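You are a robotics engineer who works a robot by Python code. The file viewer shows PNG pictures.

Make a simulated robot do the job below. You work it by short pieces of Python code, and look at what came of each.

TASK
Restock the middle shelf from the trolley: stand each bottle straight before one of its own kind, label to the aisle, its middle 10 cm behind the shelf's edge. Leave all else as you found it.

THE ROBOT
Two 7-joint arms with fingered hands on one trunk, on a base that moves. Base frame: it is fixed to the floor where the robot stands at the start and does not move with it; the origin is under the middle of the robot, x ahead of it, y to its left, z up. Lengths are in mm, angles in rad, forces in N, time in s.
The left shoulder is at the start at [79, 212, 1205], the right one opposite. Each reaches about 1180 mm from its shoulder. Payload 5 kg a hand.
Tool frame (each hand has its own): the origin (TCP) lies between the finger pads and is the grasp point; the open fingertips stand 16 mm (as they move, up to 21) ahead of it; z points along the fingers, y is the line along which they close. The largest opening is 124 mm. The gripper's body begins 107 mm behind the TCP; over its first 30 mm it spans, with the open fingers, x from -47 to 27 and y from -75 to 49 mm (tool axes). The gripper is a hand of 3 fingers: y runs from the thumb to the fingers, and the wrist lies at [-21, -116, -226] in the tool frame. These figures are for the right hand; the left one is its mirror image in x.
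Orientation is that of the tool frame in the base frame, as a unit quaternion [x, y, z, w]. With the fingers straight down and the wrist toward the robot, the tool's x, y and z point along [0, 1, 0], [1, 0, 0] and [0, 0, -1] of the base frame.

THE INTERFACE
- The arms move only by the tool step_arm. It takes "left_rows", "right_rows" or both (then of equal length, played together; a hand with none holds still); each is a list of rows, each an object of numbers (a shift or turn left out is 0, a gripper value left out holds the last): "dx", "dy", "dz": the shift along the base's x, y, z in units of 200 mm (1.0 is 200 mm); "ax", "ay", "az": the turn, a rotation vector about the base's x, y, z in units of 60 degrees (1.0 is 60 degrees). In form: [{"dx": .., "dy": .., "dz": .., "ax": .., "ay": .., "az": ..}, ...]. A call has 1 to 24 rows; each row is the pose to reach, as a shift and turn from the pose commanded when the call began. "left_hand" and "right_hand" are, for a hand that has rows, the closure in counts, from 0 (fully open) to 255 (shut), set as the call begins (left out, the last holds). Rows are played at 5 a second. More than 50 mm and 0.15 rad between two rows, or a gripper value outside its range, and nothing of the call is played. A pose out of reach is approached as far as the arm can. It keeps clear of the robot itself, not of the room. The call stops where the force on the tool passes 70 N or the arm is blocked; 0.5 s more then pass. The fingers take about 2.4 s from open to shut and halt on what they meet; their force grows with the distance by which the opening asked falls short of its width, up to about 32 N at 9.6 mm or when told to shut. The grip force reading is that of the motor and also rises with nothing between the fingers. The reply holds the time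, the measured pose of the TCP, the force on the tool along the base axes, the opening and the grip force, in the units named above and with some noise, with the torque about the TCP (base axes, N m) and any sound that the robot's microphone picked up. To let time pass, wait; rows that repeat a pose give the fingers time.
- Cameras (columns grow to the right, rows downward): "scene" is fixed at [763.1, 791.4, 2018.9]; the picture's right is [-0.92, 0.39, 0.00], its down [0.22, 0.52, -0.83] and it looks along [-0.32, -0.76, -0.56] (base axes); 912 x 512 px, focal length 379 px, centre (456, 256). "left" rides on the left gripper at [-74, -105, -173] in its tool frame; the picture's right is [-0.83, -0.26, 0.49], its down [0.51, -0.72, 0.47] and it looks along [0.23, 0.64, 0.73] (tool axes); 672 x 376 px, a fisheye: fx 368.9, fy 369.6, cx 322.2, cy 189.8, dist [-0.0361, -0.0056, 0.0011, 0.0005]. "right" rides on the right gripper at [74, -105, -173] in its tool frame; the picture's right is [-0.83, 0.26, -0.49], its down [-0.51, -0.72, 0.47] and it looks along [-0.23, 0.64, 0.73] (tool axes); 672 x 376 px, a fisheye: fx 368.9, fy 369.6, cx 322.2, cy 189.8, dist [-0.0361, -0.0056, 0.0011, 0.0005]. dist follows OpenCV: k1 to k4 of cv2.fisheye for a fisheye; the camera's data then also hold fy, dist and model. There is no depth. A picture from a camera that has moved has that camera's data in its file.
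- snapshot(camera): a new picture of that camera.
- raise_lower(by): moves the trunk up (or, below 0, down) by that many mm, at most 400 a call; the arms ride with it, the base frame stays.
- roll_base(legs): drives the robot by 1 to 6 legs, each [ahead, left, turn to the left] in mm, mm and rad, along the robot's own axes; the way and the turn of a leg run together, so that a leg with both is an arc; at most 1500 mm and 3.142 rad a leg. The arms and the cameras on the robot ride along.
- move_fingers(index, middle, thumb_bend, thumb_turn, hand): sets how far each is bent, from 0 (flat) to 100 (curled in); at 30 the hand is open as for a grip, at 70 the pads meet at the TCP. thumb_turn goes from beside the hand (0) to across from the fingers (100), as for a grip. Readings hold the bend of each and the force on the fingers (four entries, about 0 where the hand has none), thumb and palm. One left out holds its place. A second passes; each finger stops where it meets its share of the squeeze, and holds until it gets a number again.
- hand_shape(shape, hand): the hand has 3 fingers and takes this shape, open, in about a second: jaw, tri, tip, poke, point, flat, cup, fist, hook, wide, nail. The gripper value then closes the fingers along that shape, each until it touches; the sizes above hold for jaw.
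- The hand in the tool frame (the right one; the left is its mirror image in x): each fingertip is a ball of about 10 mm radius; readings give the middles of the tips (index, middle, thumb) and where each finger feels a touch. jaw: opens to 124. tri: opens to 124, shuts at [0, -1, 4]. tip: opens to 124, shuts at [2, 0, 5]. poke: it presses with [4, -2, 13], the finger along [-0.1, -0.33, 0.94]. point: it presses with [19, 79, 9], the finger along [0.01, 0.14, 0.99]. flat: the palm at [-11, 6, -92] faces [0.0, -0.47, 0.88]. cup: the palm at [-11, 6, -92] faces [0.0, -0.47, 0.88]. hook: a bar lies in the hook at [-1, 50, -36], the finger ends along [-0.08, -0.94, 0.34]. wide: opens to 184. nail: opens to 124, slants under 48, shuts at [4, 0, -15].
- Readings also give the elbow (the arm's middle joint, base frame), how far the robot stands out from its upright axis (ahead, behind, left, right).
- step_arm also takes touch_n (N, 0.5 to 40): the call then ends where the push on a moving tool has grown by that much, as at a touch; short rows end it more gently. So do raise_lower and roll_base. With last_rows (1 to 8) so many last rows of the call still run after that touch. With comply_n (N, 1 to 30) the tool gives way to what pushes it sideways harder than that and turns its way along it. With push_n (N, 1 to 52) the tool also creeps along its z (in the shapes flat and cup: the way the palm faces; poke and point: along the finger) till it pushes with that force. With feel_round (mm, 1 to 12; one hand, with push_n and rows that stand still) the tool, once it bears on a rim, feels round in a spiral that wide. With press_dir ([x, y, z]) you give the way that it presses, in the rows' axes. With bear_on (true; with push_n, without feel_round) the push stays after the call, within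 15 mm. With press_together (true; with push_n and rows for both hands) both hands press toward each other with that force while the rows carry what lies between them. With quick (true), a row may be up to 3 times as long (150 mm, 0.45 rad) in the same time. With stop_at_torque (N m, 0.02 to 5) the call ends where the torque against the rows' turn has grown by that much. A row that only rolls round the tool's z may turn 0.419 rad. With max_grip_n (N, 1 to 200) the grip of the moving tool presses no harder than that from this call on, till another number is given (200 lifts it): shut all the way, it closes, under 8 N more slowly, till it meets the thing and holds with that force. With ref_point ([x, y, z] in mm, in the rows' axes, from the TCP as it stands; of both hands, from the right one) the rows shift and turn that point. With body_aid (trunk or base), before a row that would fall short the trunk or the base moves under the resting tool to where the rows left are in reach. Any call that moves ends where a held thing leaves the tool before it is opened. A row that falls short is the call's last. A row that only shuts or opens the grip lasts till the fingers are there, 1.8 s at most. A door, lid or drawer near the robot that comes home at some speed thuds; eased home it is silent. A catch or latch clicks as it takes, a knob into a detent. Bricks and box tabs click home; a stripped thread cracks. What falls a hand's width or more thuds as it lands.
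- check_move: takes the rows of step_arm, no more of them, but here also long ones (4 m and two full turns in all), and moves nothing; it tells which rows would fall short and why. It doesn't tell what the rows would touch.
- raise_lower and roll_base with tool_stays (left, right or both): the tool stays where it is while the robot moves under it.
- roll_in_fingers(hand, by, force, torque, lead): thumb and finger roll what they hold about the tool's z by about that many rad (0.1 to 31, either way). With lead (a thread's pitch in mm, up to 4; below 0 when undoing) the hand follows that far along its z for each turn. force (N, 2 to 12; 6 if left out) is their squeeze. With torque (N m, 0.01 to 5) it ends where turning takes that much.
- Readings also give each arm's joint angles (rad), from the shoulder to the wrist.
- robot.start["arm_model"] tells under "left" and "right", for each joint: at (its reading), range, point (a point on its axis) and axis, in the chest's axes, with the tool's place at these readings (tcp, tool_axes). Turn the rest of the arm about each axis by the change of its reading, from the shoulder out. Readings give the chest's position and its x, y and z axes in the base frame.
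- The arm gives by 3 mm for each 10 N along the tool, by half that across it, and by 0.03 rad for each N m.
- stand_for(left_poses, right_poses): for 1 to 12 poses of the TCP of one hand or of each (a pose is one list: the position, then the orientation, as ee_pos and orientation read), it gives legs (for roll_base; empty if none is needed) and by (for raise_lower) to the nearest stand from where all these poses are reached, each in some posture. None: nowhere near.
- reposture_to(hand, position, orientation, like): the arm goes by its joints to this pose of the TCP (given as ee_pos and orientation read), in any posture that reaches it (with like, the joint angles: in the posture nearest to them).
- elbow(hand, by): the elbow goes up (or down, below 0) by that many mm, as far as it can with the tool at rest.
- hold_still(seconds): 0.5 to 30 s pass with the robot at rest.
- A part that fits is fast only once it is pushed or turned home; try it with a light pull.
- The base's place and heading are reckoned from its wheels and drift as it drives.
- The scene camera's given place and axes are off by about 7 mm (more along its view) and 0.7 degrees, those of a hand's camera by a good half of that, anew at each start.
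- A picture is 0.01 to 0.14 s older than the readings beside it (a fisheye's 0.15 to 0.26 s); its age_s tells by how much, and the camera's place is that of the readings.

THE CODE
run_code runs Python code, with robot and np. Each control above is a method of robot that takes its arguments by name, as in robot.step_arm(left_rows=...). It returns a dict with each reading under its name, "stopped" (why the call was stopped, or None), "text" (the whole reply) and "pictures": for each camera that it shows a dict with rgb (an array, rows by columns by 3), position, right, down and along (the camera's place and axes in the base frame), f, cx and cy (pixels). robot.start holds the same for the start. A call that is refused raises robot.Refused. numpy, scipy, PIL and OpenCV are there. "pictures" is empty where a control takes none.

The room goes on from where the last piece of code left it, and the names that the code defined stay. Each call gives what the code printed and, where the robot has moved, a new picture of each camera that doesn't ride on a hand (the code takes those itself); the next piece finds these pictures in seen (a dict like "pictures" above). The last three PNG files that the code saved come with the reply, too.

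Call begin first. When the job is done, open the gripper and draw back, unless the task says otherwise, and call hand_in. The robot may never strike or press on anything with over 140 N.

Request:
begin()

```text
The code runs in /workdir/runs/start0.
time: 0.0
left_ee_pos: [688.2, -102.8, 977.1]
left_orientation: [0.707, 0.707, 0.0, 0.0]
left_force: [0.1, -0.1, -0.8]
left_ft_torque: [0.02, 0.02, 0.03]
left_finger_gap: 123.7
left_grasp_force: 0.0
left_shape: jaw
left_bend: [30.0, 30.0, 30.0, 97.0]
left_finger forces: [0.0, 0.0, 0.0, 0.1, 0.1, 0.1]
left_fingertips: [[-8.7, 71.1, 3.7], [15.8, 70.9, 6.2], [0.0, -71.9, 1.9]]
left_joint angles: [2.012, 0.387, -1.494, 1.957, 0.876, -1.625, 1.524]
left_elbow: [536.9, 357.8, 1172.6]
right_ee_pos: [232.2, -347.6, 1311.6]
right_orientation: [0.707, 0.707, 0.0, 0.0]
right_force: [-0.2, 0.6, -0.1]
right_ft_torque: [-0.02, -0.01, -0.01]
right_finger_gap: 123.8
right_grasp_force: 0.1
right_shape: jaw
right_bend: [30.0, 30.0, 30.0, 97.0]
right_finger forces: [0.0, 0.0, 0.0, 0.0, 0.0, 0.0]
right_fingertips: [[8.9, 70.8, 4.0], [-16.2, 71.5, 4.8], [-0.1, -71.9, 2.3]]
right_joint angles: [2.754, -0.41, 0.782, 2.48, 0.883, 2.011, 0.904]
right_elbow: [415.3, -43.8, 1504.5]
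trunk travel left (down, up): [-400.0, 163.0]
robot x, y, heading: [0.2, 0.9, 0.001]
stands out: [784.0, 271.0, 430.0, 432.0]
chest position: [62.0, 0.1, 1215.2]
chest axes: [[0.8687, 0.0, -0.4954], [0.0, 1.0, 0.0], [0.4954, 0.0, 0.8687]]
at 0 s; pictures: scene
```

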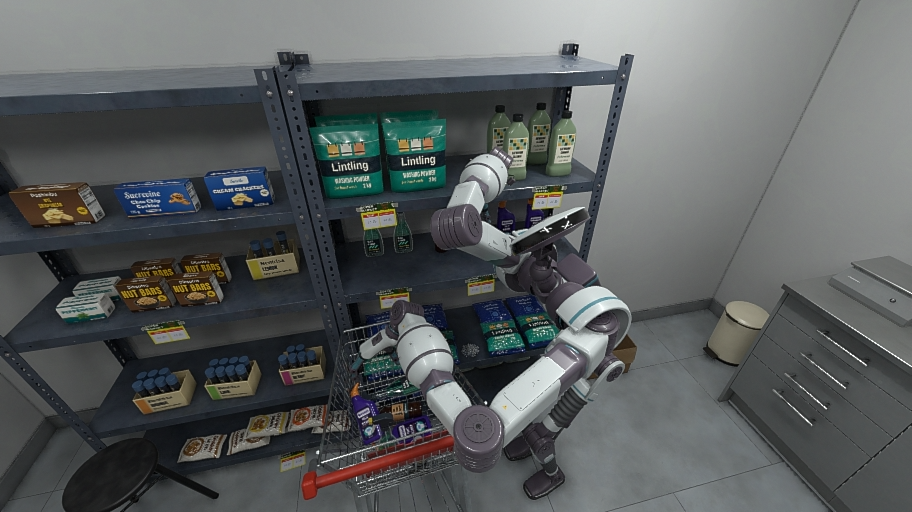

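```python
from PIL import Image
import cv2, json
print(robot.start.keys())
def save(p, name, scale=1, crop=None):
    im = Image.fromarray(p['rgb'])
    if crop: im = im.crop(crop)
    if scale!=1: im = im.resize((int(im.width*scale), int(im.height*scale)), Image.LANCZOS)
    im.save(name)
s = robot.start['pictures']['scene']
print({k:v for k,v in s.items() if k!='rgb'})
save(s,'s.png',3,(280,150,640,512))
for c in ['left','right']:
    r = robot.snapshot(camera=c)
    p = r['pictures'][c]
    print({k:v for k,v in p.items() if k!='rgb'})
    save(p,c+'.png',2)
print(json.dumps(robot.start['arm_model']))
```

```text
dict_keys(['stopped', 'text', 'time', 'left_ee_pos', 'left_orientation', 'left_force', 'left_ft_torque', 'left_finger_gap', 'left_grasp_force', 'left_shape', 'left_bend', 'left_finger forces', 'left_fingertips', 'left_joint angles', 'left_elbow', 'right_ee_pos', 'right_orientation', 'right_force', 'right_ft_torque', 'right_finger_gap', 'right_grasp_force', 'right_shape', 'right_bend', 'right_finger forces', 'right_fingertips', 'right_joint angles', 'right_elbow', 'trunk travel left (down, up)', 'robot x, y, heading', 'stands out', 'chest position', 'chest axes', 'pictures', 'arm_model'])
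{'position': array([ 763.1,  791.4, 2018.9]), 'right': array([-0.9205,  0.3907,  0.    ]), 'down': array([ 0.2187,  0.5153, -0.8286]), 'along': array([-0.3237, -0.7628, -0.5598]), 'f': 379.2, 'cx': 456.0, 'cy': 256.0, 'age_s': 0.124}
{'position': array([ 583.3, -174.6, 1149.3]), 'right': array([-0.2607, -0.83  , -0.4931]), 'down': array([-0.7238,  0.506 , -0.4691]), 'along': array([ 0.6389,  0.2347, -0.7326]), 'f': 368.9, 'cx': 322.2, 'cy': 189.8, 'fy': 369.6, 'dist': array([-0.0361, -0.0056,  0.0011,  0.0005]), 'model': 'fisheye', 'age_s': 0.168}
{'position': array([ 126.8, -272.8, 1484.7]), 'right': array([ 0.2621, -0.8304,  0.4917]), 'down': array([-0.7225, -0.5066, -0.4703]), 'along': array([ 0.6397, -0.232 , -0.7328]), 'f': 368.9, 'cx': 322.2, 'cy': 189.8, 'fy': 369.6, 'dist': array([-0.0361, -0.0056,  0.0011,  0.0005]), 'model': 'fisheye', 'age_s': 0.171}
{"left": {"at": [2.01271, 0.38781, -1.49348, 1.95617, 0.87685, -1.62438, 1.52332], "range": [[-1.15192, 2.96706], [-0.40143, 2.56563], [-2.56563, 2.56563], [0.03491, 2.51327], [-2.86234, 2.86234], [-2.00713, 2.00713], [-3.00197, 3.00197]], "point": [[20.0, 127.9, 0.0], [20.0, 211.7, 0.0], [140.1, 266.0, 56.8], [431.4, 359.5, 197.7], [459.2, 218.7, 223.2], [450.4, -80.9, 242.9], [500.9, -80.8, 221.1]], "axis": [[0.0, -1.0, 0.0], [-0.4277, 0.0, 0.9039], [-0.8368, -0.3782, -0.3959], [0.4528, -0.0715, -0.8887], [0.0293, 0.9974, -0.0653], [-0.3954, -0.0485, -0.9172], [-0.9183, -0.0007, 0.3959]], "slides": [false, false, false, false, false, false, false], "tcp": [662.7, -102.1, 104.3], "tool_axes": [[-0.001, 1.0, -0.0006], [0.8688, 0.0012, 0.4951], [0.4951, 0.0, -0.8688]]}, "right": {"at": [2.75378, -0.40998, 0.78173, 2.48029, 0.88261, 2.00992, 0.90478], "range": [[-1.15192, 2.96706], [-0.40143, 2.56563], [-2.56563, 2.56563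], [0.03491, 2.51327], [-2.86234, 2.86234], [-2.00713, 2.00713], [-3.00197, 3.00197]], "point": [[20.0, -128.0, 0.0], [20.0, -211.7, 0.0], [69.8, -154.5, 121.8], [166.2, -44.3, 425.1], [71.7, -154.3, 410.0], [-112.1, -367.9, 306.2], [-61.6, -367.9, 284.5]], "axis": [[0.0, -1.0, 0.0], [0.9257, 0.0, -0.3782], [0.3469, 0.3986, 0.849], [0.7592, -0.6509, -0.0046], [-0.612, -0.7114, -0.3456], [0.311, -0.6182, 0.7219], [0.9184, -0.0001, -0.3957]], "slides": [false, false, false, false, false, false, false], "tcp": [100.2, -346.6, 167.7], "tool_axes": [[0.0003, 1.0, 0.0003], [0.8687, -0.0004, 0.4953], [0.4953, 0.0002, -0.8687]]}}
at 0 s; pictures: s.png, left.png, right.png
```

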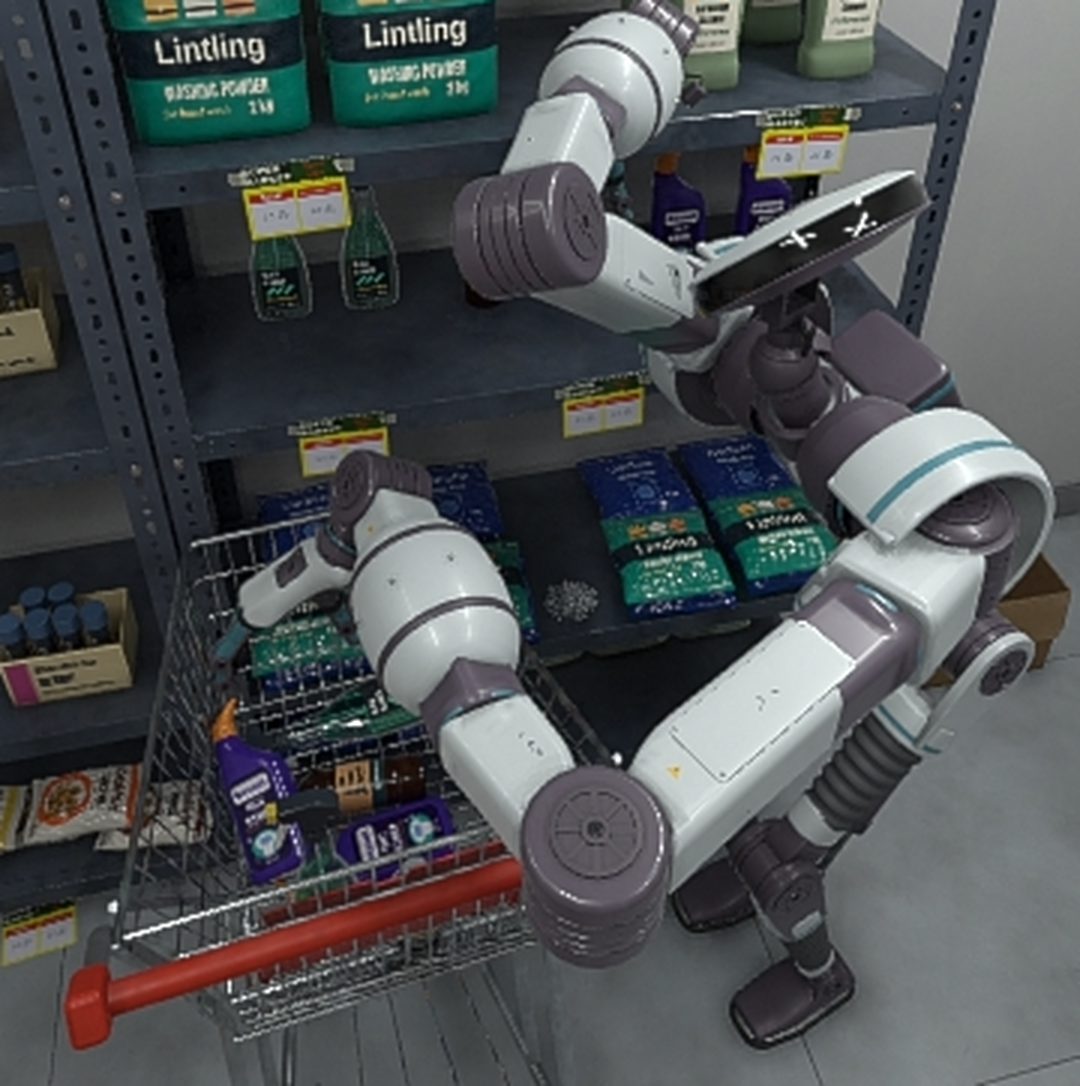

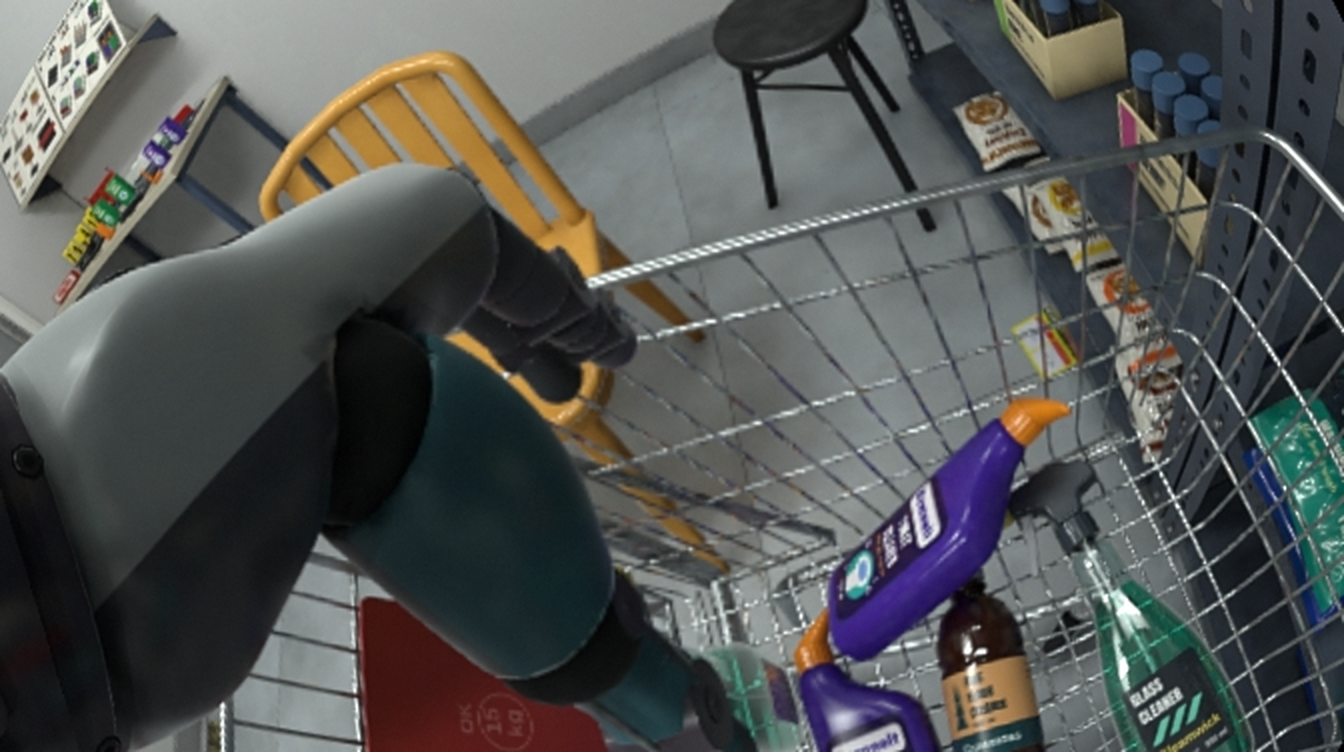

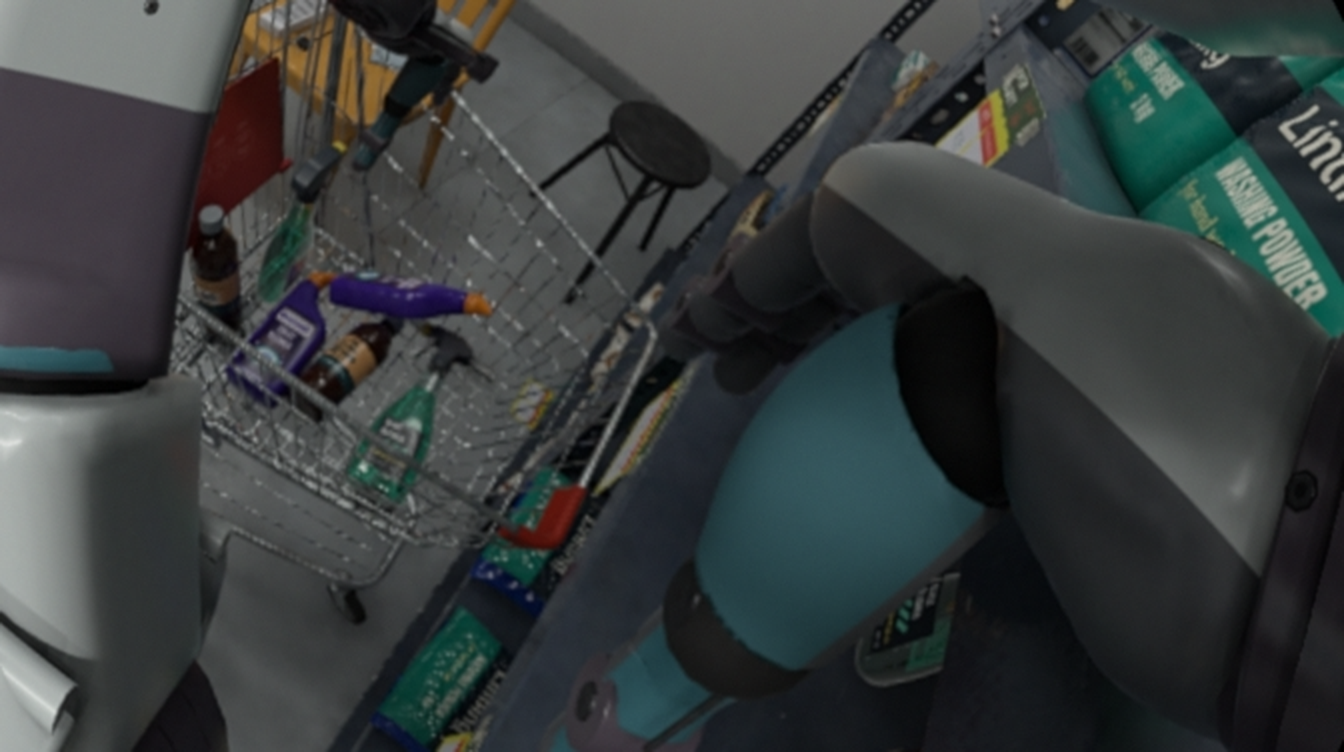

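```python
from scipy.spatial.transform import Rotation as Rot
import pickle, time
np.set_printoptions(precision=3, suppress=True, linewidth=160)
PICS={}
def snap(c, name=None, scale=2, show=True):
    r = robot.snapshot(camera=c); p = r['pictures'][c]
    if name:
        PICS[name]=p
        if show: save(p,name+'.png',scale)
    return p
def ray(p,u,v):
    if p.get('model')=='fisheye':
        K=np.array([[p['f'],0,p['cx']],[0,p['fy'],p['cy']],[0,0,1]])
        xd=(u-p['cx'])/p['f']; yd=(v-p['cy'])/p['fy']; td=np.hypot(xd,yd)
        k=p['dist']; th=td
        for _ in range(20):
            th=td/(1+k[0]*th**2+k[1]*th**4+k[2]*th**6+k[3]*th**8)
        s=np.sin(th)/max(td,1e-9)
        d=np.array([xd*s,yd*s,np.cos(th)])
    else:
        d=np.array([(u-p['cx'])/p['f'],(v-p['cy'])/p['f'],1]); d/=np.linalg.norm(d)
    D=d[0]*np.array(p['right'])+d[1]*np.array(p['down'])+d[2]*np.array(p['along'])
    return np.array(p['position'],float), D/np.linalg.norm(D)
def proj(p,X):
    X=np.atleast_2d(np.array(X,float))-p['position']
    x=X@p['right']; y=X@p['down']; z=X@p['along']
    if p.get('model')=='fisheye':
        r=np.hypot(x,y); th=np.arctan2(r,z); k=p['dist']
        td=th*(1+k[0]*th**2+k[1]*th**4+k[2]*th**6+k[3]*th**8)
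        s=td/np.maximum(r,1e-9)
        return np.squeeze(np.c_[p['cx']+p['f']*x*s,p['cy']+p['fy']*y*s])
    return np.squeeze(np.c_[p['cx']+p['f']*x/z,p['cy']+p['f']*y/z])
def tri(obs):
    A=np.zeros((3,3)); b=np.zeros(3); rs=[]
    for p,u,v in obs:
        if isinstance(p,str): p=PICS[p]
        o,d=ray(p,u,v); M=np.eye(3)-np.outer(d,d); A+=M; b+=M@o; rs.append((o,M))
    X=np.linalg.solve(A,b)
    return X, np.array([np.linalg.norm(M@(X-o)) for o,M in rs])
def hit(p,u,v,axis,val):
    if isinstance(p,str): p=PICS[p]
    o,d=ray(p,u,v); t=(val-o[axis])/d[axis]; return o+t*d
PICS['s0']=s
snap('left','l0',show=False); snap('right','r0',show=False)
S3=lambda x,y:(280+x/3-1/3,150+y/3-1/3)
print('purple tip',tri([('s0',*S3(232,700)),('l0',1068/2,409/2),('r0',490/2,312/2)]))
print('purple2 cap',tri([('l0',812/2,650/2),('r0',322/2,279/2)]))
print('trolley corner',tri([('s0',*S3(195,545)),('l0',1265/2,135/2),('r0',650/2,318/2)]))
print('brown label',tri([('s0',*S3(355,785)),('l0',988/2,700/2),('r0',350/2,358/2)]))
print('glass label',tri([('l0',1175/2,715/2),('r0',395/2,445/2)]))
for y in (-440,-480,-520):
    print(y,[hit('s0',*S3(*q),1,y) for q in [(190,437),(640,375),(135,180),(940,92),(540,628)]])
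save(s,'s.png',4,(300,170,620,330))
```

```text
purple tip (array([ 750.007, -282.261,  725.638]), array([4.324, 6.267, 2.297]))
purple2 cap (array([734.399, -47.758, 608.642]), array([6.355, 6.355]))
trolley corner (array([ 750.064, -443.925,  868.114]), array([3.939, 2.019, 4.545]))
brown label (array([ 627.33 , -152.233,  638.612]), array([8.742, 9.737, 4.199]))
glass label (array([ 552.134, -263.612,  645.828]), array([4.543, 4.543]))
-440 [array([ 723.27 , -440.   , 1055.958]), array([  53.906, -440.   ,  961.338]), array([ 722.595, -440.   , 1431.367]), array([-426.546, -440.   , 1348.428]), array([ 219.667, -440.   ,  457.669])]
-480 [array([ 721.977, -480.   , 1024.679]), array([  30.869, -480.   ,  926.985]), array([ 721.279, -480.   , 1412.282]), array([-465.19 , -480.   , 1326.649]), array([ 202.015, -480.   ,  406.955])]
-520 [array([ 720.683, -520.   ,  993.399]), array([   7.832, -520.   ,  892.632]), array([ 719.963, -520.   , 1393.197]), array([-503.834, -520.   , 1304.87 ]), array([ 184.362, -520.   ,  356.241])]
at 0 s; pictures: s.png
```

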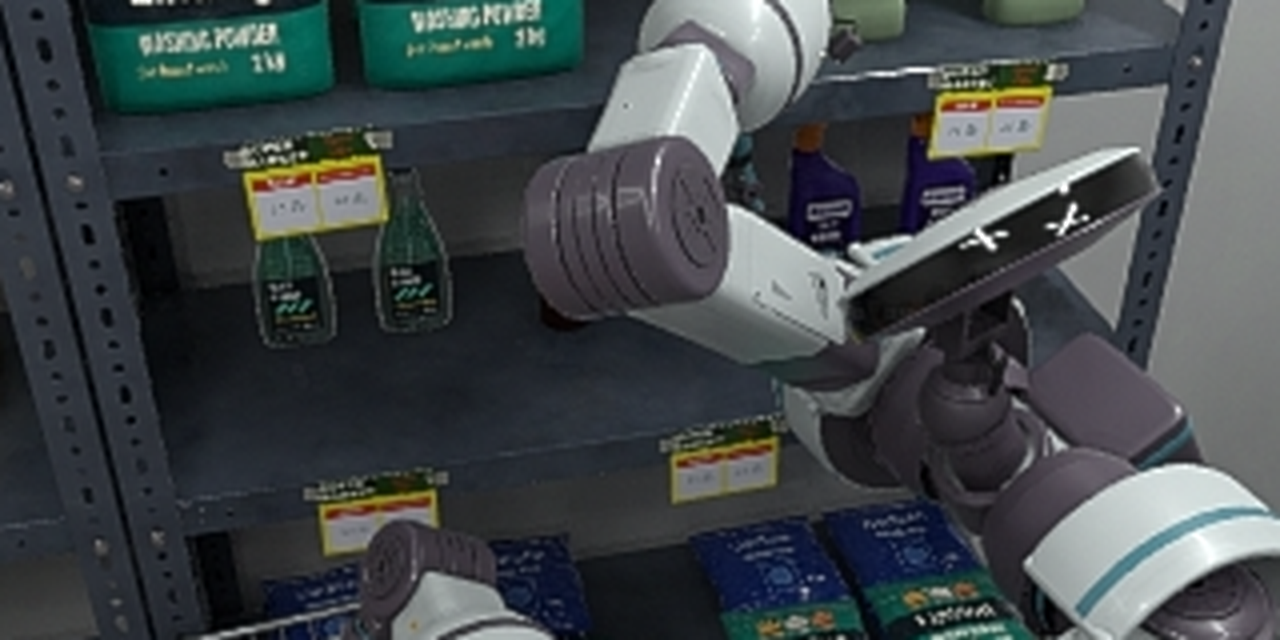

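```python
ST=dict(robot.start)
def upd(r):
    global ST
    for k,v in r.items():
        if k not in('pictures',): ST[k]=v
    return r
def pose(h):
    return np.array(ST[h+'_ee_pos'],float), Rot.from_quat(ST[h+'_orientation'])
def brief(h=None):
    for hh in ([h] if h else ['left','right']):
        p,R=pose(hh); M=R.as_matrix()
        print(hh,'p',p,'x',M[:,0],'y',M[:,1],'z',M[:,2])
        print('   F',ST[hh+'_force'],'T',ST[hh+'_ft_torque'],'gap',ST[hh+'_finger_gap'],'gf',ST[hh+'_grasp_force'],'ff',ST[hh+'_finger forces'],'q',ST[hh+'_joint angles'],'el',ST[hh+'_elbow'])
    print('   t',ST['time'],'stopped',ST['stopped'],'base',ST['robot x, y, heading'],'chest',ST['chest position'],'trav',ST['trunk travel left (down, up)'])
def mkrows(h,wps,step=45,astep=0.135,start=None):
    p0,R0=start if start else pose(h); rows=[]; pa,Ra=p0,R0
    for p,R in wps:
        p=pa if p is None else np.array(p,float); R=Ra if R is None else R
        rv=(R*Ra.inv()).as_rotvec()
        n=int(max(1,np.ceil(np.linalg.norm(p-pa)/step),np.ceil(np.linalg.norm(rv)/astep)))
        for i in range(1,n+1):
            pi=pa+(p-pa)*i/n; Ri=Rot.from_rotvec(rv*i/n)*Ra
            d=(pi-p0)/200; a=(Ri*R0.inv()).as_rotvec()/(np.pi/3)
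            rows.append(dict(dx=float(d[0]),dy=float(d[1]),dz=float(d[2]),ax=float(a[0]),ay=float(a[1]),az=float(a[2])))
        pa,Ra=p,R
    return rows
def chk(h,wps):
    rows=mkrows(h,wps,step=400,astep=1.0)
    r=robot.check_move(**{h+'_rows':rows}); return r
def unit(v): v=np.array(v,float); return v/np.linalg.norm(v)
def Rzy(z,y):
    z=unit(z); y=np.array(y,float); y=unit(y-z*(y@z)); return Rot.from_matrix(np.c_[np.cross(y,z),y,z])
def Rzx(z,x):
    z=unit(z); x=np.array(x,float); x=unit(x-z*(x@z)); return Rot.from_matrix(np.c_[x,np.cross(z,x),z])
CAM={}
for h,n in(('left','l0'),('right','r0')):
    p,R=pose(h); P=PICS[n]
    CAM[h]=(R.inv().apply(P['position']-p), R.inv()*Rot.from_matrix(np.c_[P['right'],P['down'],P['along']]))
    print(CAM[h][0],CAM[h][1].as_matrix().T)
def campose(h,c,target,down):
    Rc=Rzy(np.array(target,float)-c,down); R=Rc*CAM[h][1].inv(); return np.array(c,float)-R.apply(CAM[h][0]),R
AM=robot.start['arm_model']
def fk(h,q,chest=None):
    m=AM[h]; R=np.eye(3); t=np.zeros(3); pts=[]; axs=[]
    for i in range(7):
        P=R@np.array(m['point'][i])+t; a=R@np.array(m['axis'][i]); pts.append(P); axs.append(a)
        Ri=Rot.from_rotvec(unit(a)*(q[i]-m['at'][i])).as_matrix()
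        R=Ri@R; t=Ri@(t-P)+P
    tcp=R@np.array(m['tcp'])+t; T=R@np.array(m['tool_axes']).T
    cp,CA=chest if chest else (np.array(ST['chest position']),np.array(ST['chest axes']).T)
    return np.array(pts)@CA.T+cp, np.array(axs)@CA.T, CA@tcp+cp, CA@T
for h in('left','right'):
    pts,axs,tcp,T=fk(h,ST[h+'_joint angles']); print(pts,tcp,T)
p,R=pose('left')
r=chk('left',[(p+[0,0,100],R)]); print(r)
for z in (980,1000,1020):
    print(z,[hit('s0',*S3(*q),2,z) for q in [(190,437),(640,375)]])
```

```text
[ -71.8 -104.9 -172.2] [[-0.83  -0.261  0.493]
 [ 0.506 -0.724  0.469]
 [ 0.235  0.639  0.733]]
[  74.8 -105.4 -173.1] [[-0.83   0.262 -0.492]
 [-0.507 -0.723  0.47 ]
 [-0.232  0.64   0.733]]
[[  79.374  128.    1205.292]
 [  79.374  211.8   1205.292]
 [ 211.88   265.992 1195.039]
 [ 534.793  359.229 1172.875]
 [ 571.347  218.364 1181.171]
 [ 572.98   -81.247 1202.529]
 [ 606.048  -81.149 1158.572]] [ 688.721 -102.421  976.94 ] [[-0.     1.    -0.   ]
 [ 1.     0.001  0.   ]
 [ 0.    -0.    -1.   ]]
[[  79.374 -127.9   1205.292]
 [  79.374 -211.6   1205.292]
 [ 182.956 -154.397 1286.451]
 [ 416.911  -44.197 1502.217]
 [ 327.371 -154.222 1535.923]
 [ 116.341 -367.881 1536.824]
 [ 149.499 -367.837 1492.985]] [ 232.319 -346.434 1311.435] [[-0.001  1.     0.001]
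 [ 1.     0.001  0.   ]
 [ 0.     0.001 -1.   ]]
{'stopped': None, 'text': 'every row is in reach\nleft fingertips at the last pose, as now bent (base frame): [[759.0, -111.0, 1073.0], [759.0, -86.0, 1072.0], [616.0, -102.0, 1075.0]]', 'every row is in reach': '', 'left fingertips at the last pose, as now bent (base frame)': [[759.0, -111.0, 1073.0], [759.0, -86.0, 1072.0], [616.0, -102.0, 1075.0]], 'pictures': {}}
980 [array([ 720.129, -537.135,  980.   ]), array([  66.421, -418.27 ,  980.   ])]
1000 [array([ 720.956, -511.559, 1000.   ]), array([  79.833, -394.983, 1000.   ])]
1020 [array([ 721.783, -485.983, 1020.   ]), array([  93.244, -371.695, 1020.   ])]
at 0 s; pictures: scene
```

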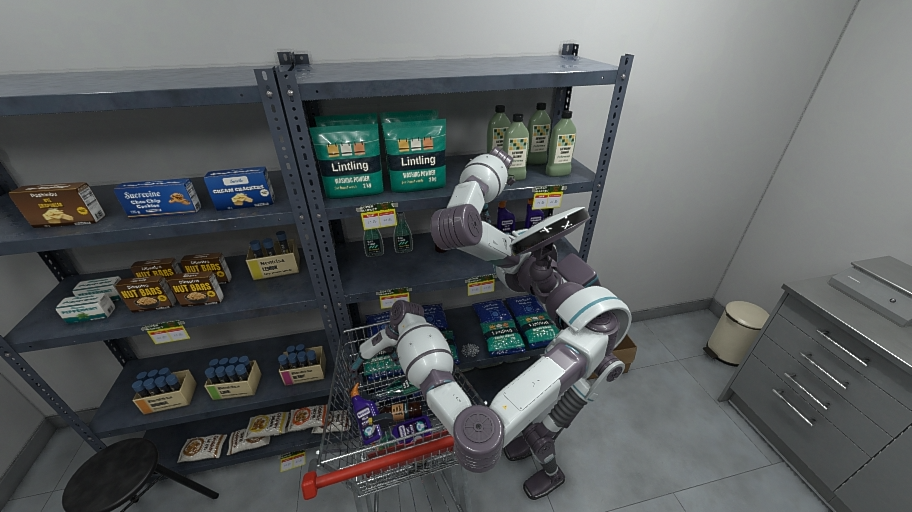

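```python
def go(h,wps,step=45,astep=0.135,hand=None,quiet=False,**kw):
    # wps: list of (p,R); long ways are split into several calls
    rows=mkrows(h,wps,step,astep)
    if len(rows)<=24:
        a={h+'_rows':rows}; 
        if hand is not None: a[h+'_hand']=hand
        r=upd(robot.step_arm(**a,**kw))
    else:
        p0,R0=pose(h)
        ab=[(p0+200*np.array([w['dx'],w['dy'],w['dz']]),Rot.from_rotvec(np.array([w['ax'],w['ay'],w['az']])*np.pi/3)*R0) for w in rows]
        st=(p0,R0)
        for i in range(0,len(ab),24):
            rr=mkrows(h,ab[i:i+24],step*1.02,astep*1.02,start=st); st=ab[min(i+23,len(ab)-1)]
            a={h+'_rows':rr}
            if hand is not None: a[h+'_hand']=hand
            r=upd(robot.step_arm(**a,**kw))
            if r['stopped']: break
    extra=[l for l in r['text'].split('\n') if not any(l.startswith(k) for k in ('left_','right_','time','trunk travel','robot x','stands out','chest'))]
    if extra: print(extra)
    if not quiet: brief(h)
    return r
p,R=pose('left')
pc,Rc=campose('left',np.array([620,-60,1250.]),[600,-20,600],[-0.8,0.6,0])
print(pc,Rc.as_matrix())
print(chk('left',[(p+[0,0,100],R),(pc,Rc)])['text'])
```

```text
[ 581.83   -20.89  1043.057] [[ 0.086  0.715 -0.693]
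 [ 0.98  -0.185 -0.069]
 [-0.178 -0.674 -0.717]]
every row is in reach
left fingertips at the last pose, as now bent (base frame): [[629.0, -42.0, 994.0], [631.0, -18.0, 989.0], [529.0, -7.0, 1090.0]]
at 0 s; pictures: scene
```

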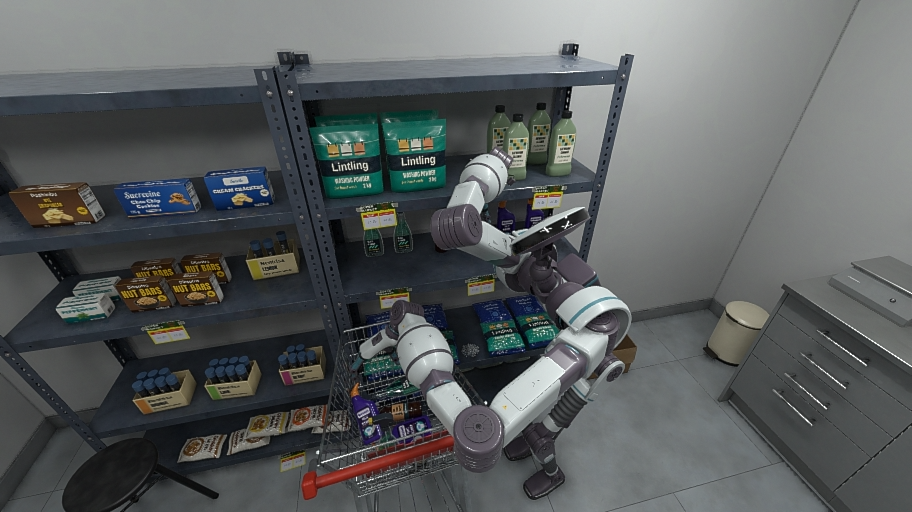

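```python
p,R=pose('left')
pc,Rc=campose('left',np.array([600,-60,1260.]),[600,60,600],[-0.95,0.3,0])
print(pc,chk('left',[(p+[0,0,100],R),(pc,Rc)])['text'])
go('left',[(p+[0,0,90],R),(pc,Rc)])
snap('left','l1');
```

```text
[ 561.268   -8.51  1055.89 ] every row is in reach
left fingertips at the last pose, as now bent (base frame): [[616.0, -7.0, 1009.0], [609.0, 17.0, 1007.0], [505.0, -19.0, 1099.0]]
["left joints allow a turn about the tool's z of: [3.665, -2.094]"]
left p [ 560.7   -6.5 1057.3] x [-0.235  0.97  -0.068] y [ 0.773  0.145 -0.618] z [-0.589 -0.198 -0.784]
   F [0.0, 0.6, -1.0] T [-0.01, 0.02, 0.03] gap 123.6 gf 0.0 ff [0.0, 0.0, 0.0, 0.1, 0.0, 0.0] q [2.03, 0.602, -1.267, 2.002, 1.655, -1.766, 1.642] el [490.5, 455.3, 1185.2]
   t 2.1 stopped None base [0.2, 1.0, 0.001] chest [62.1, 0.8, 1211.6] trav [-400.0, 163.0]
at 2 s; pictures: scene, l1.png
```

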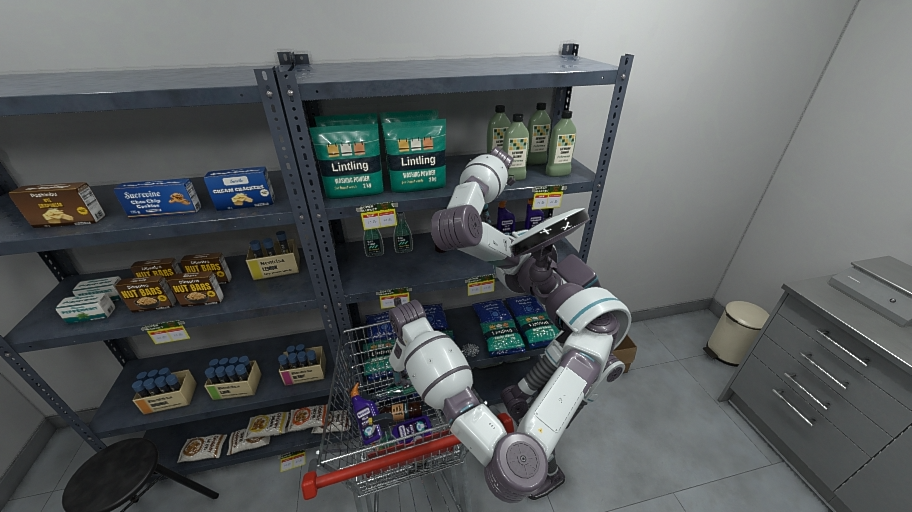

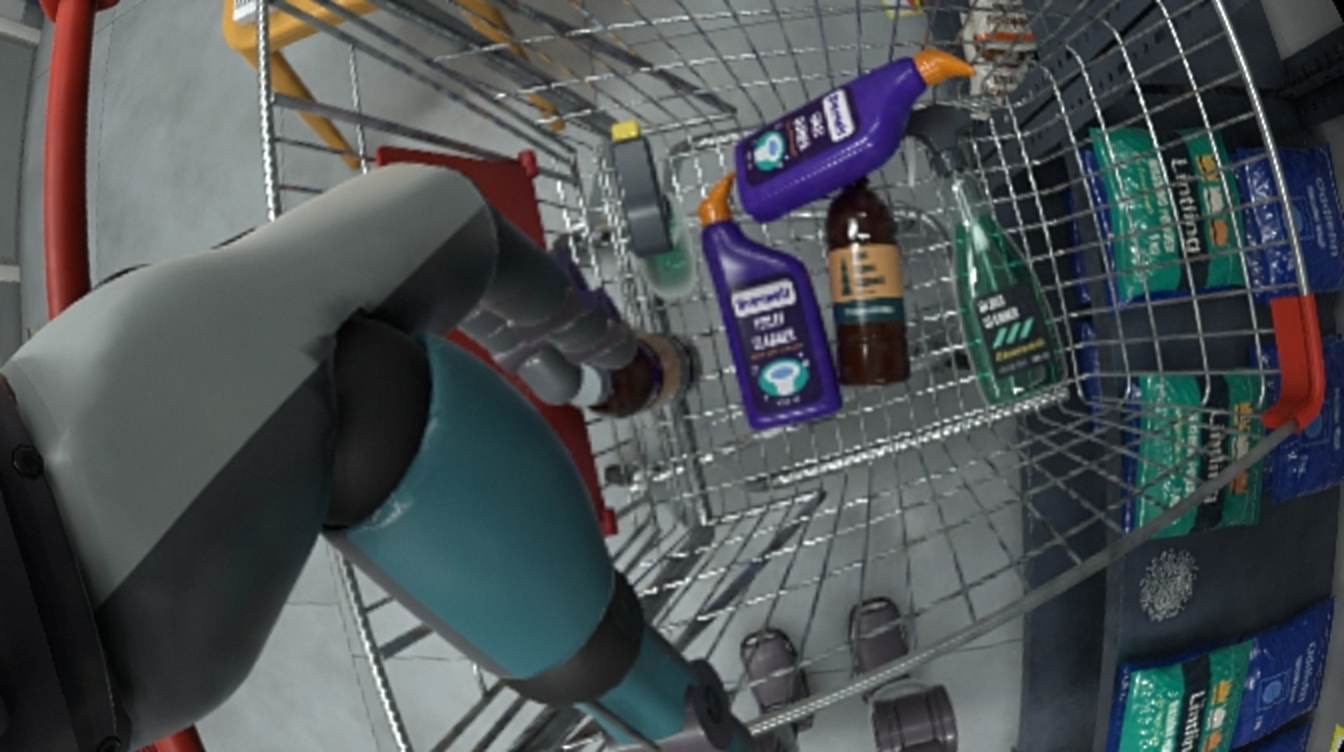

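```python
pc,Rc=campose('left',np.array([600,-230,1180.]),[600,80,600],[-0.95,0.3,0])
print(pc,chk('left',[(pc,Rc)])['text'])
go('left',[(pc,Rc)])
snap('left','l2');
pc,Rc=campose('left',np.array([720,40,1230.]),[620,120,600],[-0.95,0.3,0])
print(pc,chk('left',[(pc,Rc)])['text'])
go('left',[(pc+[0,-100,20],Rc),(pc,Rc)])
snap('left','l3');
```

```text
[ 560.866 -119.538 1000.894] every row is in reach
left fingertips at the last pose, as now bent (base frame): [[616.0, -104.0, 956.0], [609.0, -80.0, 961.0], [506.0, -146.0, 1037.0]]
["left joints allow a turn about the tool's z of: [3.491, -1.745]"]
left p [ 560.3 -121.2 1001.8] x [-0.265  0.933  0.243] y [ 0.762  0.357 -0.541] z [-0.592  0.042 -0.805]
   F [0.6, -1.0, 2.6] T [0.0, -0.06, -0.04] gap 123.7 gf 0.1 ff [0.1, 0.0, 0.1, 0.0, 0.0, 0.0] q [2.239, 0.232, -1.649, 1.775, 1.712, -1.751, 1.803] el [546.3, 287.5, 1279.5]
   t 3.3 stopped None base [0.2, 0.9, 0.001] chest [61.6, 0.3, 1218.4] trav [-400.0, 163.0]
[ 649.178   79.708 1031.96 ] every row is in reach
left fingertips at the last pose, as now bent (base frame): [[697.0, 79.0, 975.0], [690.0, 103.0, 972.0], [602.0, 71.0, 1082.0]]
["left joints allow a turn about the tool's z of: [2.618, -1.571]"]
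left p [ 650.9   80.2 1030.4] x [-0.267  0.96  -0.077] y [ 0.662  0.125 -0.739] z [-0.7   -0.249 -0.669]
   F [0.2, -0.3, 0.1] T [0.01, -0.01, 0.03] gap 123.7 gf 0.0 ff [0.0, 0.0, 0.1, 0.0, 0.0, 0.0] q [2.131, 0.714, -1.501, 1.723, 1.82, -1.639, 1.295] el [461.4, 498.1, 1222.9]
   t 5.3 stopped None base [0.2, 0.9, 0.001] chest [62.1, -0.2, 1215.0] trav [-400.0, 163.0]
at 5 s; pictures: scene, l2.png, l3.png
```

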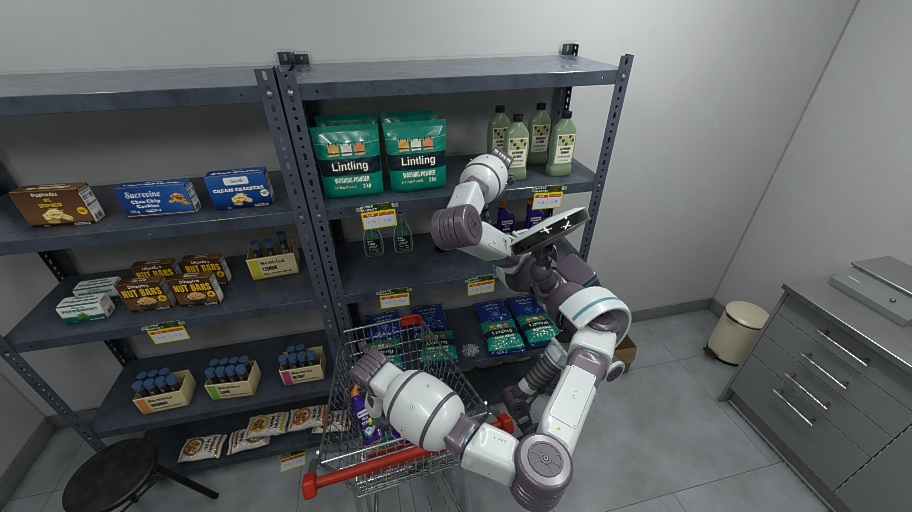

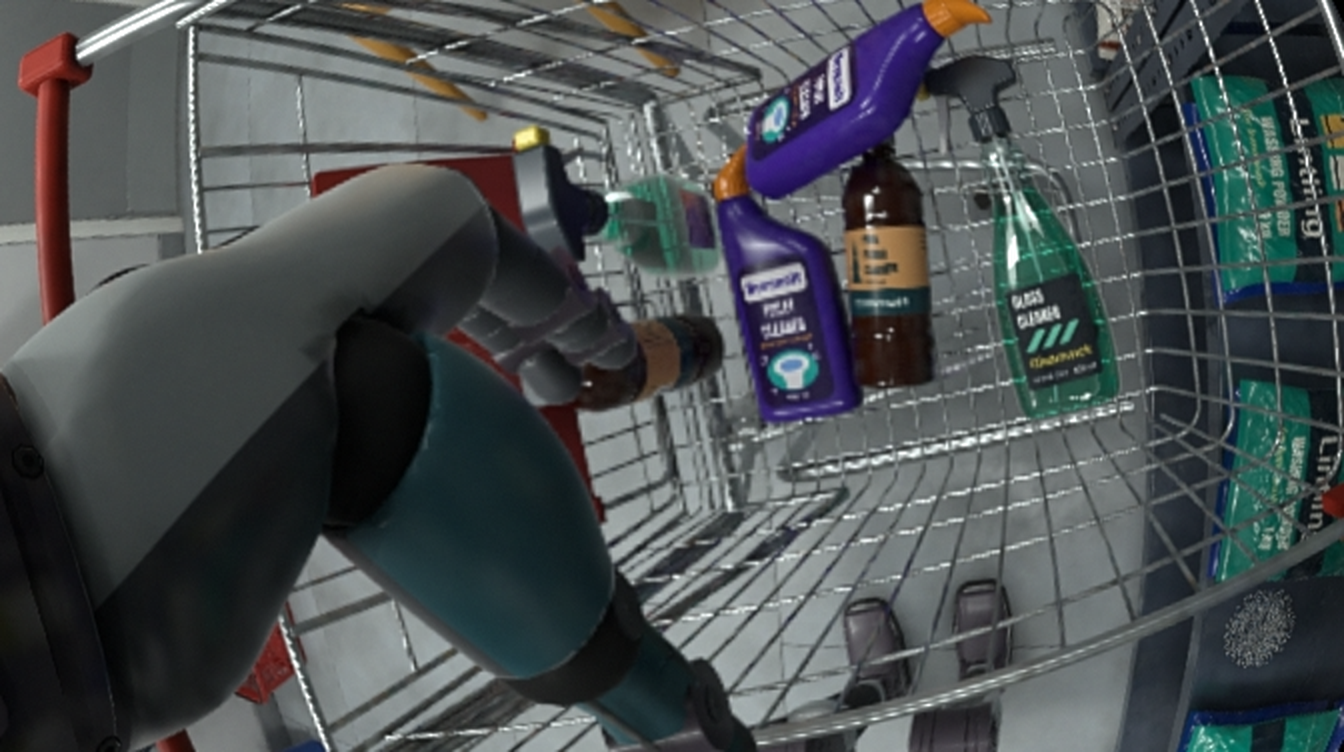

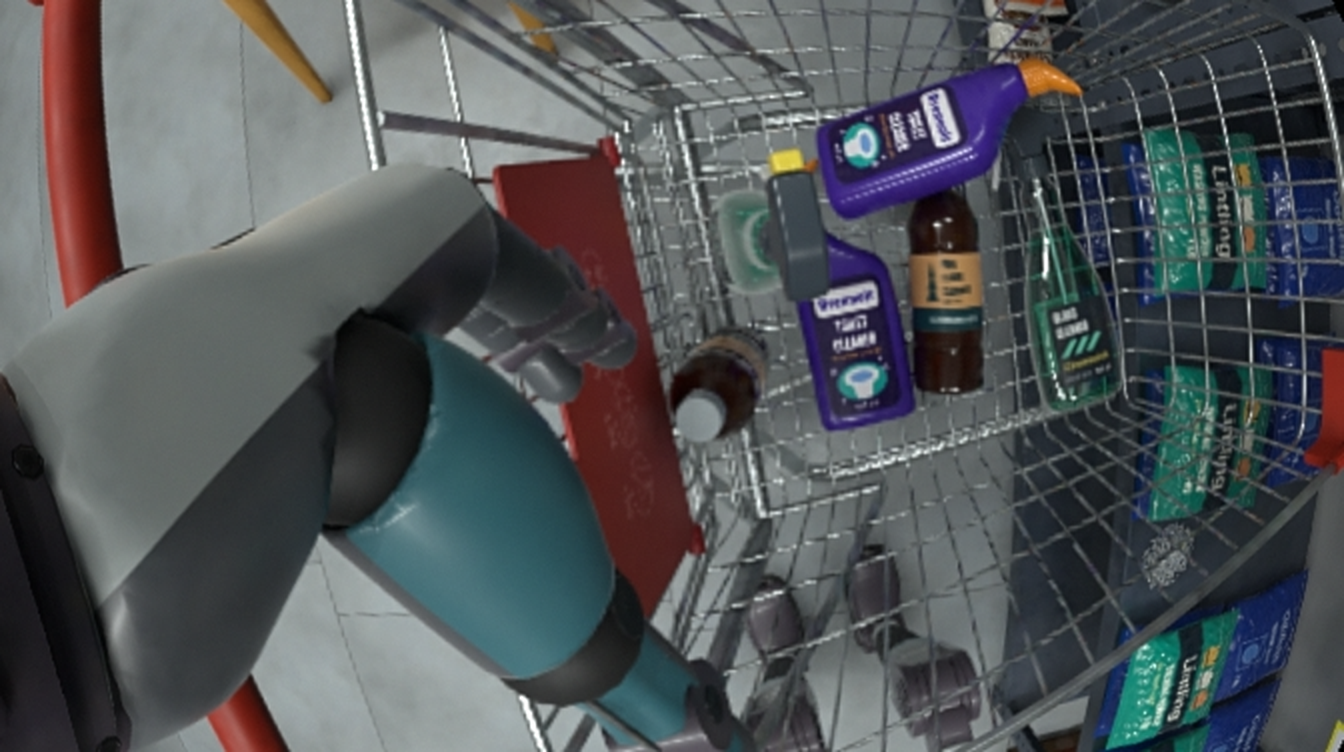

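```python
def T2(name,*obs,sc=2):
    X,e=tri([(n,(u+.5)/sc-.5,(v+.5)/sc-.5) for n,u,v in obs]); print(name,X.round(1),e.round(1)); return X
F={}
F['Pa_tip']=T2('purpleA(leaning) tip',('l0',1068,409),('l1',973,71),('l2',989,18),('l3',1080,92))
F['Pa_logo']=T2('purpleA logo',('l0',858,575),('l1',768,151),('l2',775,122),('l3',861,145))
F['Pa_brand']=T2('purpleA brand',('l0',927,512),('l1',839,114),('l2',839,77),('l3',940,117))
F['Pb_logo']=T2('purpleB logo',('l1',783,378),('l2',793,371),('l3',861,382))
F['Pb_brand']=T2('purpleB brand',('l1',765,298),('l2',774,283),('l3',846,300))
T2('purpleB corner L',('l1',754,429),('l2',768,422),('l3',828,430))
T2('purpleB corner R',('l1',840,411),('l2',861,405),('l3',914,412))
T2('purpleB cap base',('l1',714,222),('l2',733,198),('l0',815,668))
T2('brownL text',('l1',857,270),('l2',878,254),('l3',951,280))
T2('brownL teal',('l1',868,311),('l2',882,303),('l3',948,320))
T2('glassL stripes',('l1',1013,331),('l2',1053,336),('l3',1082,343))
T2('glassL G',('l1',980,307),('l2',1014,302),('l3',1054,319))
T2('glassL neck',('l1',952,166),('l2',989,125),('l0',1078,532))
T2('glassS nozzle',('l1',625,130),('l2',530,137),('l3',786,160))
T2('glassS head rear',('l1',652,254),('l3',808,298))
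T2('brownS cap',('l1',578,385),('l3',699,417),('r0',210,213))
T2('seat corner far',('l1',380,152),('l2',316,175),('l3',496,168))
T2('seat hinge far',('l1',527,160),('l3',607,148))
T2('seat hinge near',('l1',608,520),('l3',697,540))
T2('floor corner near back',('l1',706,522),('l2',732,510),('l3',764,516))
T2('floor corner far back',('l2',650,104),('l3',675,107))
T2('floor corner near front',('l1',1068,392),('l2',1133,407),('l3',1127,392))
T2('red bumper',('l1',1305,410),('r0',560,540))
X,e=tri([('s0',311,485),('l2',48/2,62/2)]);print('handle far',X,e)
X,e=tri([('l2',265/2,660/2),('s0',506,424)]);print('handle near',X,e)
```

```text
purpleA(leaning) tip [ 765.4 -292.9  703.7] [2.2 0.9 2.2 1.3]
purpleA logo [ 766.  -112.   633.5] [1.6 1.5 1.8 2.6]
purpleA brand [ 771.2 -176.9  664.9] [2.5 1.9 3.1 1.8]
purpleB logo [575.2 -61.5 617.1] [2.7 1.5 1.3]
purpleB brand [646.4 -66.9 618.4] [3.  1.7 1.5]
purpleB corner L [538.7 -24.1 603. ] [2.6 1.4 1.5]
purpleB corner R [ 532.3 -104.2  602.8] [3.8 3.3 1. ]
purpleB cap base [726.8 -46.2 592.7] [0.4 2.4 2.1]
brownL text [ 642.7 -154.2  637.5] [3.4 2.2 1.9]
brownL teal [ 608.  -148.2  630.1] [2.8 1.5 1.4]
glassL stripes [ 554.2 -268.5  642. ] [2.4 1.4 2.4]
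glassL G [ 583.  -245.8  638.5] [2.8 1.6 1.4]
glassL neck [ 708.4 -267.9  631.1] [3.  3.9 1.5]
glassS nozzle [755.  -18.  834.9] [1.5 0.6 1.1]
glassS head rear [678.6  -9.4 816.6] [1.8 1.8]
brownS cap [616.8  77.2 772.2] [ 4.   8.4 11.6]
seat corner far [788.8 122.9 879. ] [3.5 1.4 2.5]
seat hinge far [814.9  83.5 681.3] [0.9 0.9]
seat hinge near [506.9 105.6 687.3] [0.7 0.7]
floor corner near back [459.   50.9 554.8] [2.6 1.7 1. ]
floor corner far back [856.6  21.5 545.7] [0.3 0.3]
floor corner near front [ 485.1 -320.4  619.3] [5.8 0.2 6. ]
red bumper [ 446.2 -444.1  835.5] [8.8 8.8]
handle far [ 919.464  230.368 1040.724] [9.742 9.742]
handle near [428.038 254.138 960.74 ] [58.519 58.519]
at 5 s; pictures: none, as the robot has not moved
```

```python
p,R=pose('left')
pc,Rc=campose('left',np.array([680,120,1330.]),[620,-600,1120],[0,0,-1])
print(pc,Rc.as_matrix(),(Rc*R.inv()).magnitude())
print(chk('left',[(p+[0,0,150],R),(pc,Rc)])['text'])
for dn in ([-1,0,0],[-1,0,-1],[1,0,0],[0,0,1],[-1,0,1]):
    pc,Rc=campose('left',np.array([680,120,1330.]),[560,-600,1120],dn)
    print(dn,pc,(Rc*R.inv()).magnitude(),chk('left',[(p+[0,0,150],R),(pc,Rc)])['text'])
```

```text
[ 666.217  -69.697 1231.831] [[ 0.82   0.192 -0.539]
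 [-0.153 -0.834 -0.53 ]
 [-0.551  0.517 -0.655]] 1.9472404856549066
every row is in reach
left fingertips at the last pose, as now bent (base frame): [[670.0, -130.0, 1270.0], [690.0, -135.0, 1256.0], [651.0, -11.0, 1193.0]]
[-1, 0, 0] [ 606.15   -72.283 1271.816] 1.3916900492153046 every row is in reach
left fingertips at the last pose, as now bent (base frame): [[652.0, -122.0, 1248.0], [639.0, -121.0, 1226.0], [561.0, -27.0, 1305.0]]
[-1, 0, -1] [ 619.737  -66.313 1243.583] 1.5517704989424246 every row is in reach
left fingertips at the last pose, as now bent (base frame): [[656.0, -126.0, 1259.0], [661.0, -127.0, 1235.0], [576.0, -10.0, 1235.0]]
[1, 0, 0] [ 687.486  -85.906 1272.046] 3.1104845301144444 every row is in reach
left fingertips at the last pose, as now bent (base frame): [[627.0, -124.0, 1270.0], [638.0, -139.0, 1287.0], [747.0, -46.0, 1263.0]]
[0, 0, 1] [ 642.955  -89.995 1311.511] 1.9904317935443803 every row is in reach
left fingertips at the last pose, as now bent (base frame): [[629.0, -118.0, 1246.0], [607.0, -125.0, 1256.0], [667.0, -65.0, 1374.0]]
[-1, 0, 1] [ 615.688  -81.755 1298.841] 1.5666698738792888 every row is in reach
left fingertips at the last pose, as now bent (base frame): [[641.0, -119.0, 1242.0], [617.0, -120.0, 1235.0], [597.0, -50.0, 1360.0]]
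at 5 s; pictures: scene
```

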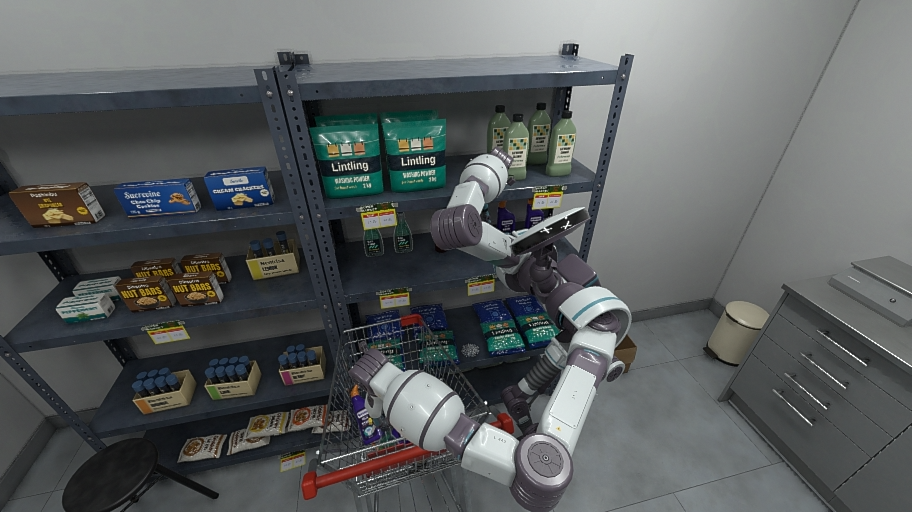

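```python
p,R=pose('left')
pc,Rc=campose('left',np.array([680,120,1300.]),[700,-600,1100],[0,0,-1])
go('left',[(p+[0,0,150],R),(pc,Rc)])
snap('left','l4');
pc,Rc=campose('left',np.array([560,-60,1200.]),[600,-600,1100],[0,0,-1])
print(pc,chk('left',[(pc,Rc)])['text'])
```

```text
["left joints allow a turn about the tool's z of: [1.396, -3.491]"]
left p [ 687.6  -71.4 1204.7] x [ 0.833 -0.072 -0.548] y [ 0.278 -0.802  0.528] z [-0.478 -0.592 -0.649]
   F [0.1, -0.9, 0.0] T [0.02, 0.0, 0.01] gap 123.7 gf 0.0 ff [0.0, 0.1, 0.0, 0.0, 0.0, 0.0] q [1.724, 0.499, -0.833, 1.546, 2.25, -1.176, -0.295] el [489.7, 418.5, 1072.5]
   t 9.7 stopped None base [0.2, 0.9, 0.001] chest [61.6, -0.6, 1214.4] trav [-400.0, 163.0]
[ 576.717 -258.363 1121.357] every row is in reach
left fingertips at the last pose, as now bent (base frame): [[589.0, -313.0, 1165.0], [610.0, -316.0, 1151.0], [552.0, -206.0, 1076.0]]
at 10 s; pictures: scene, l4.png
```

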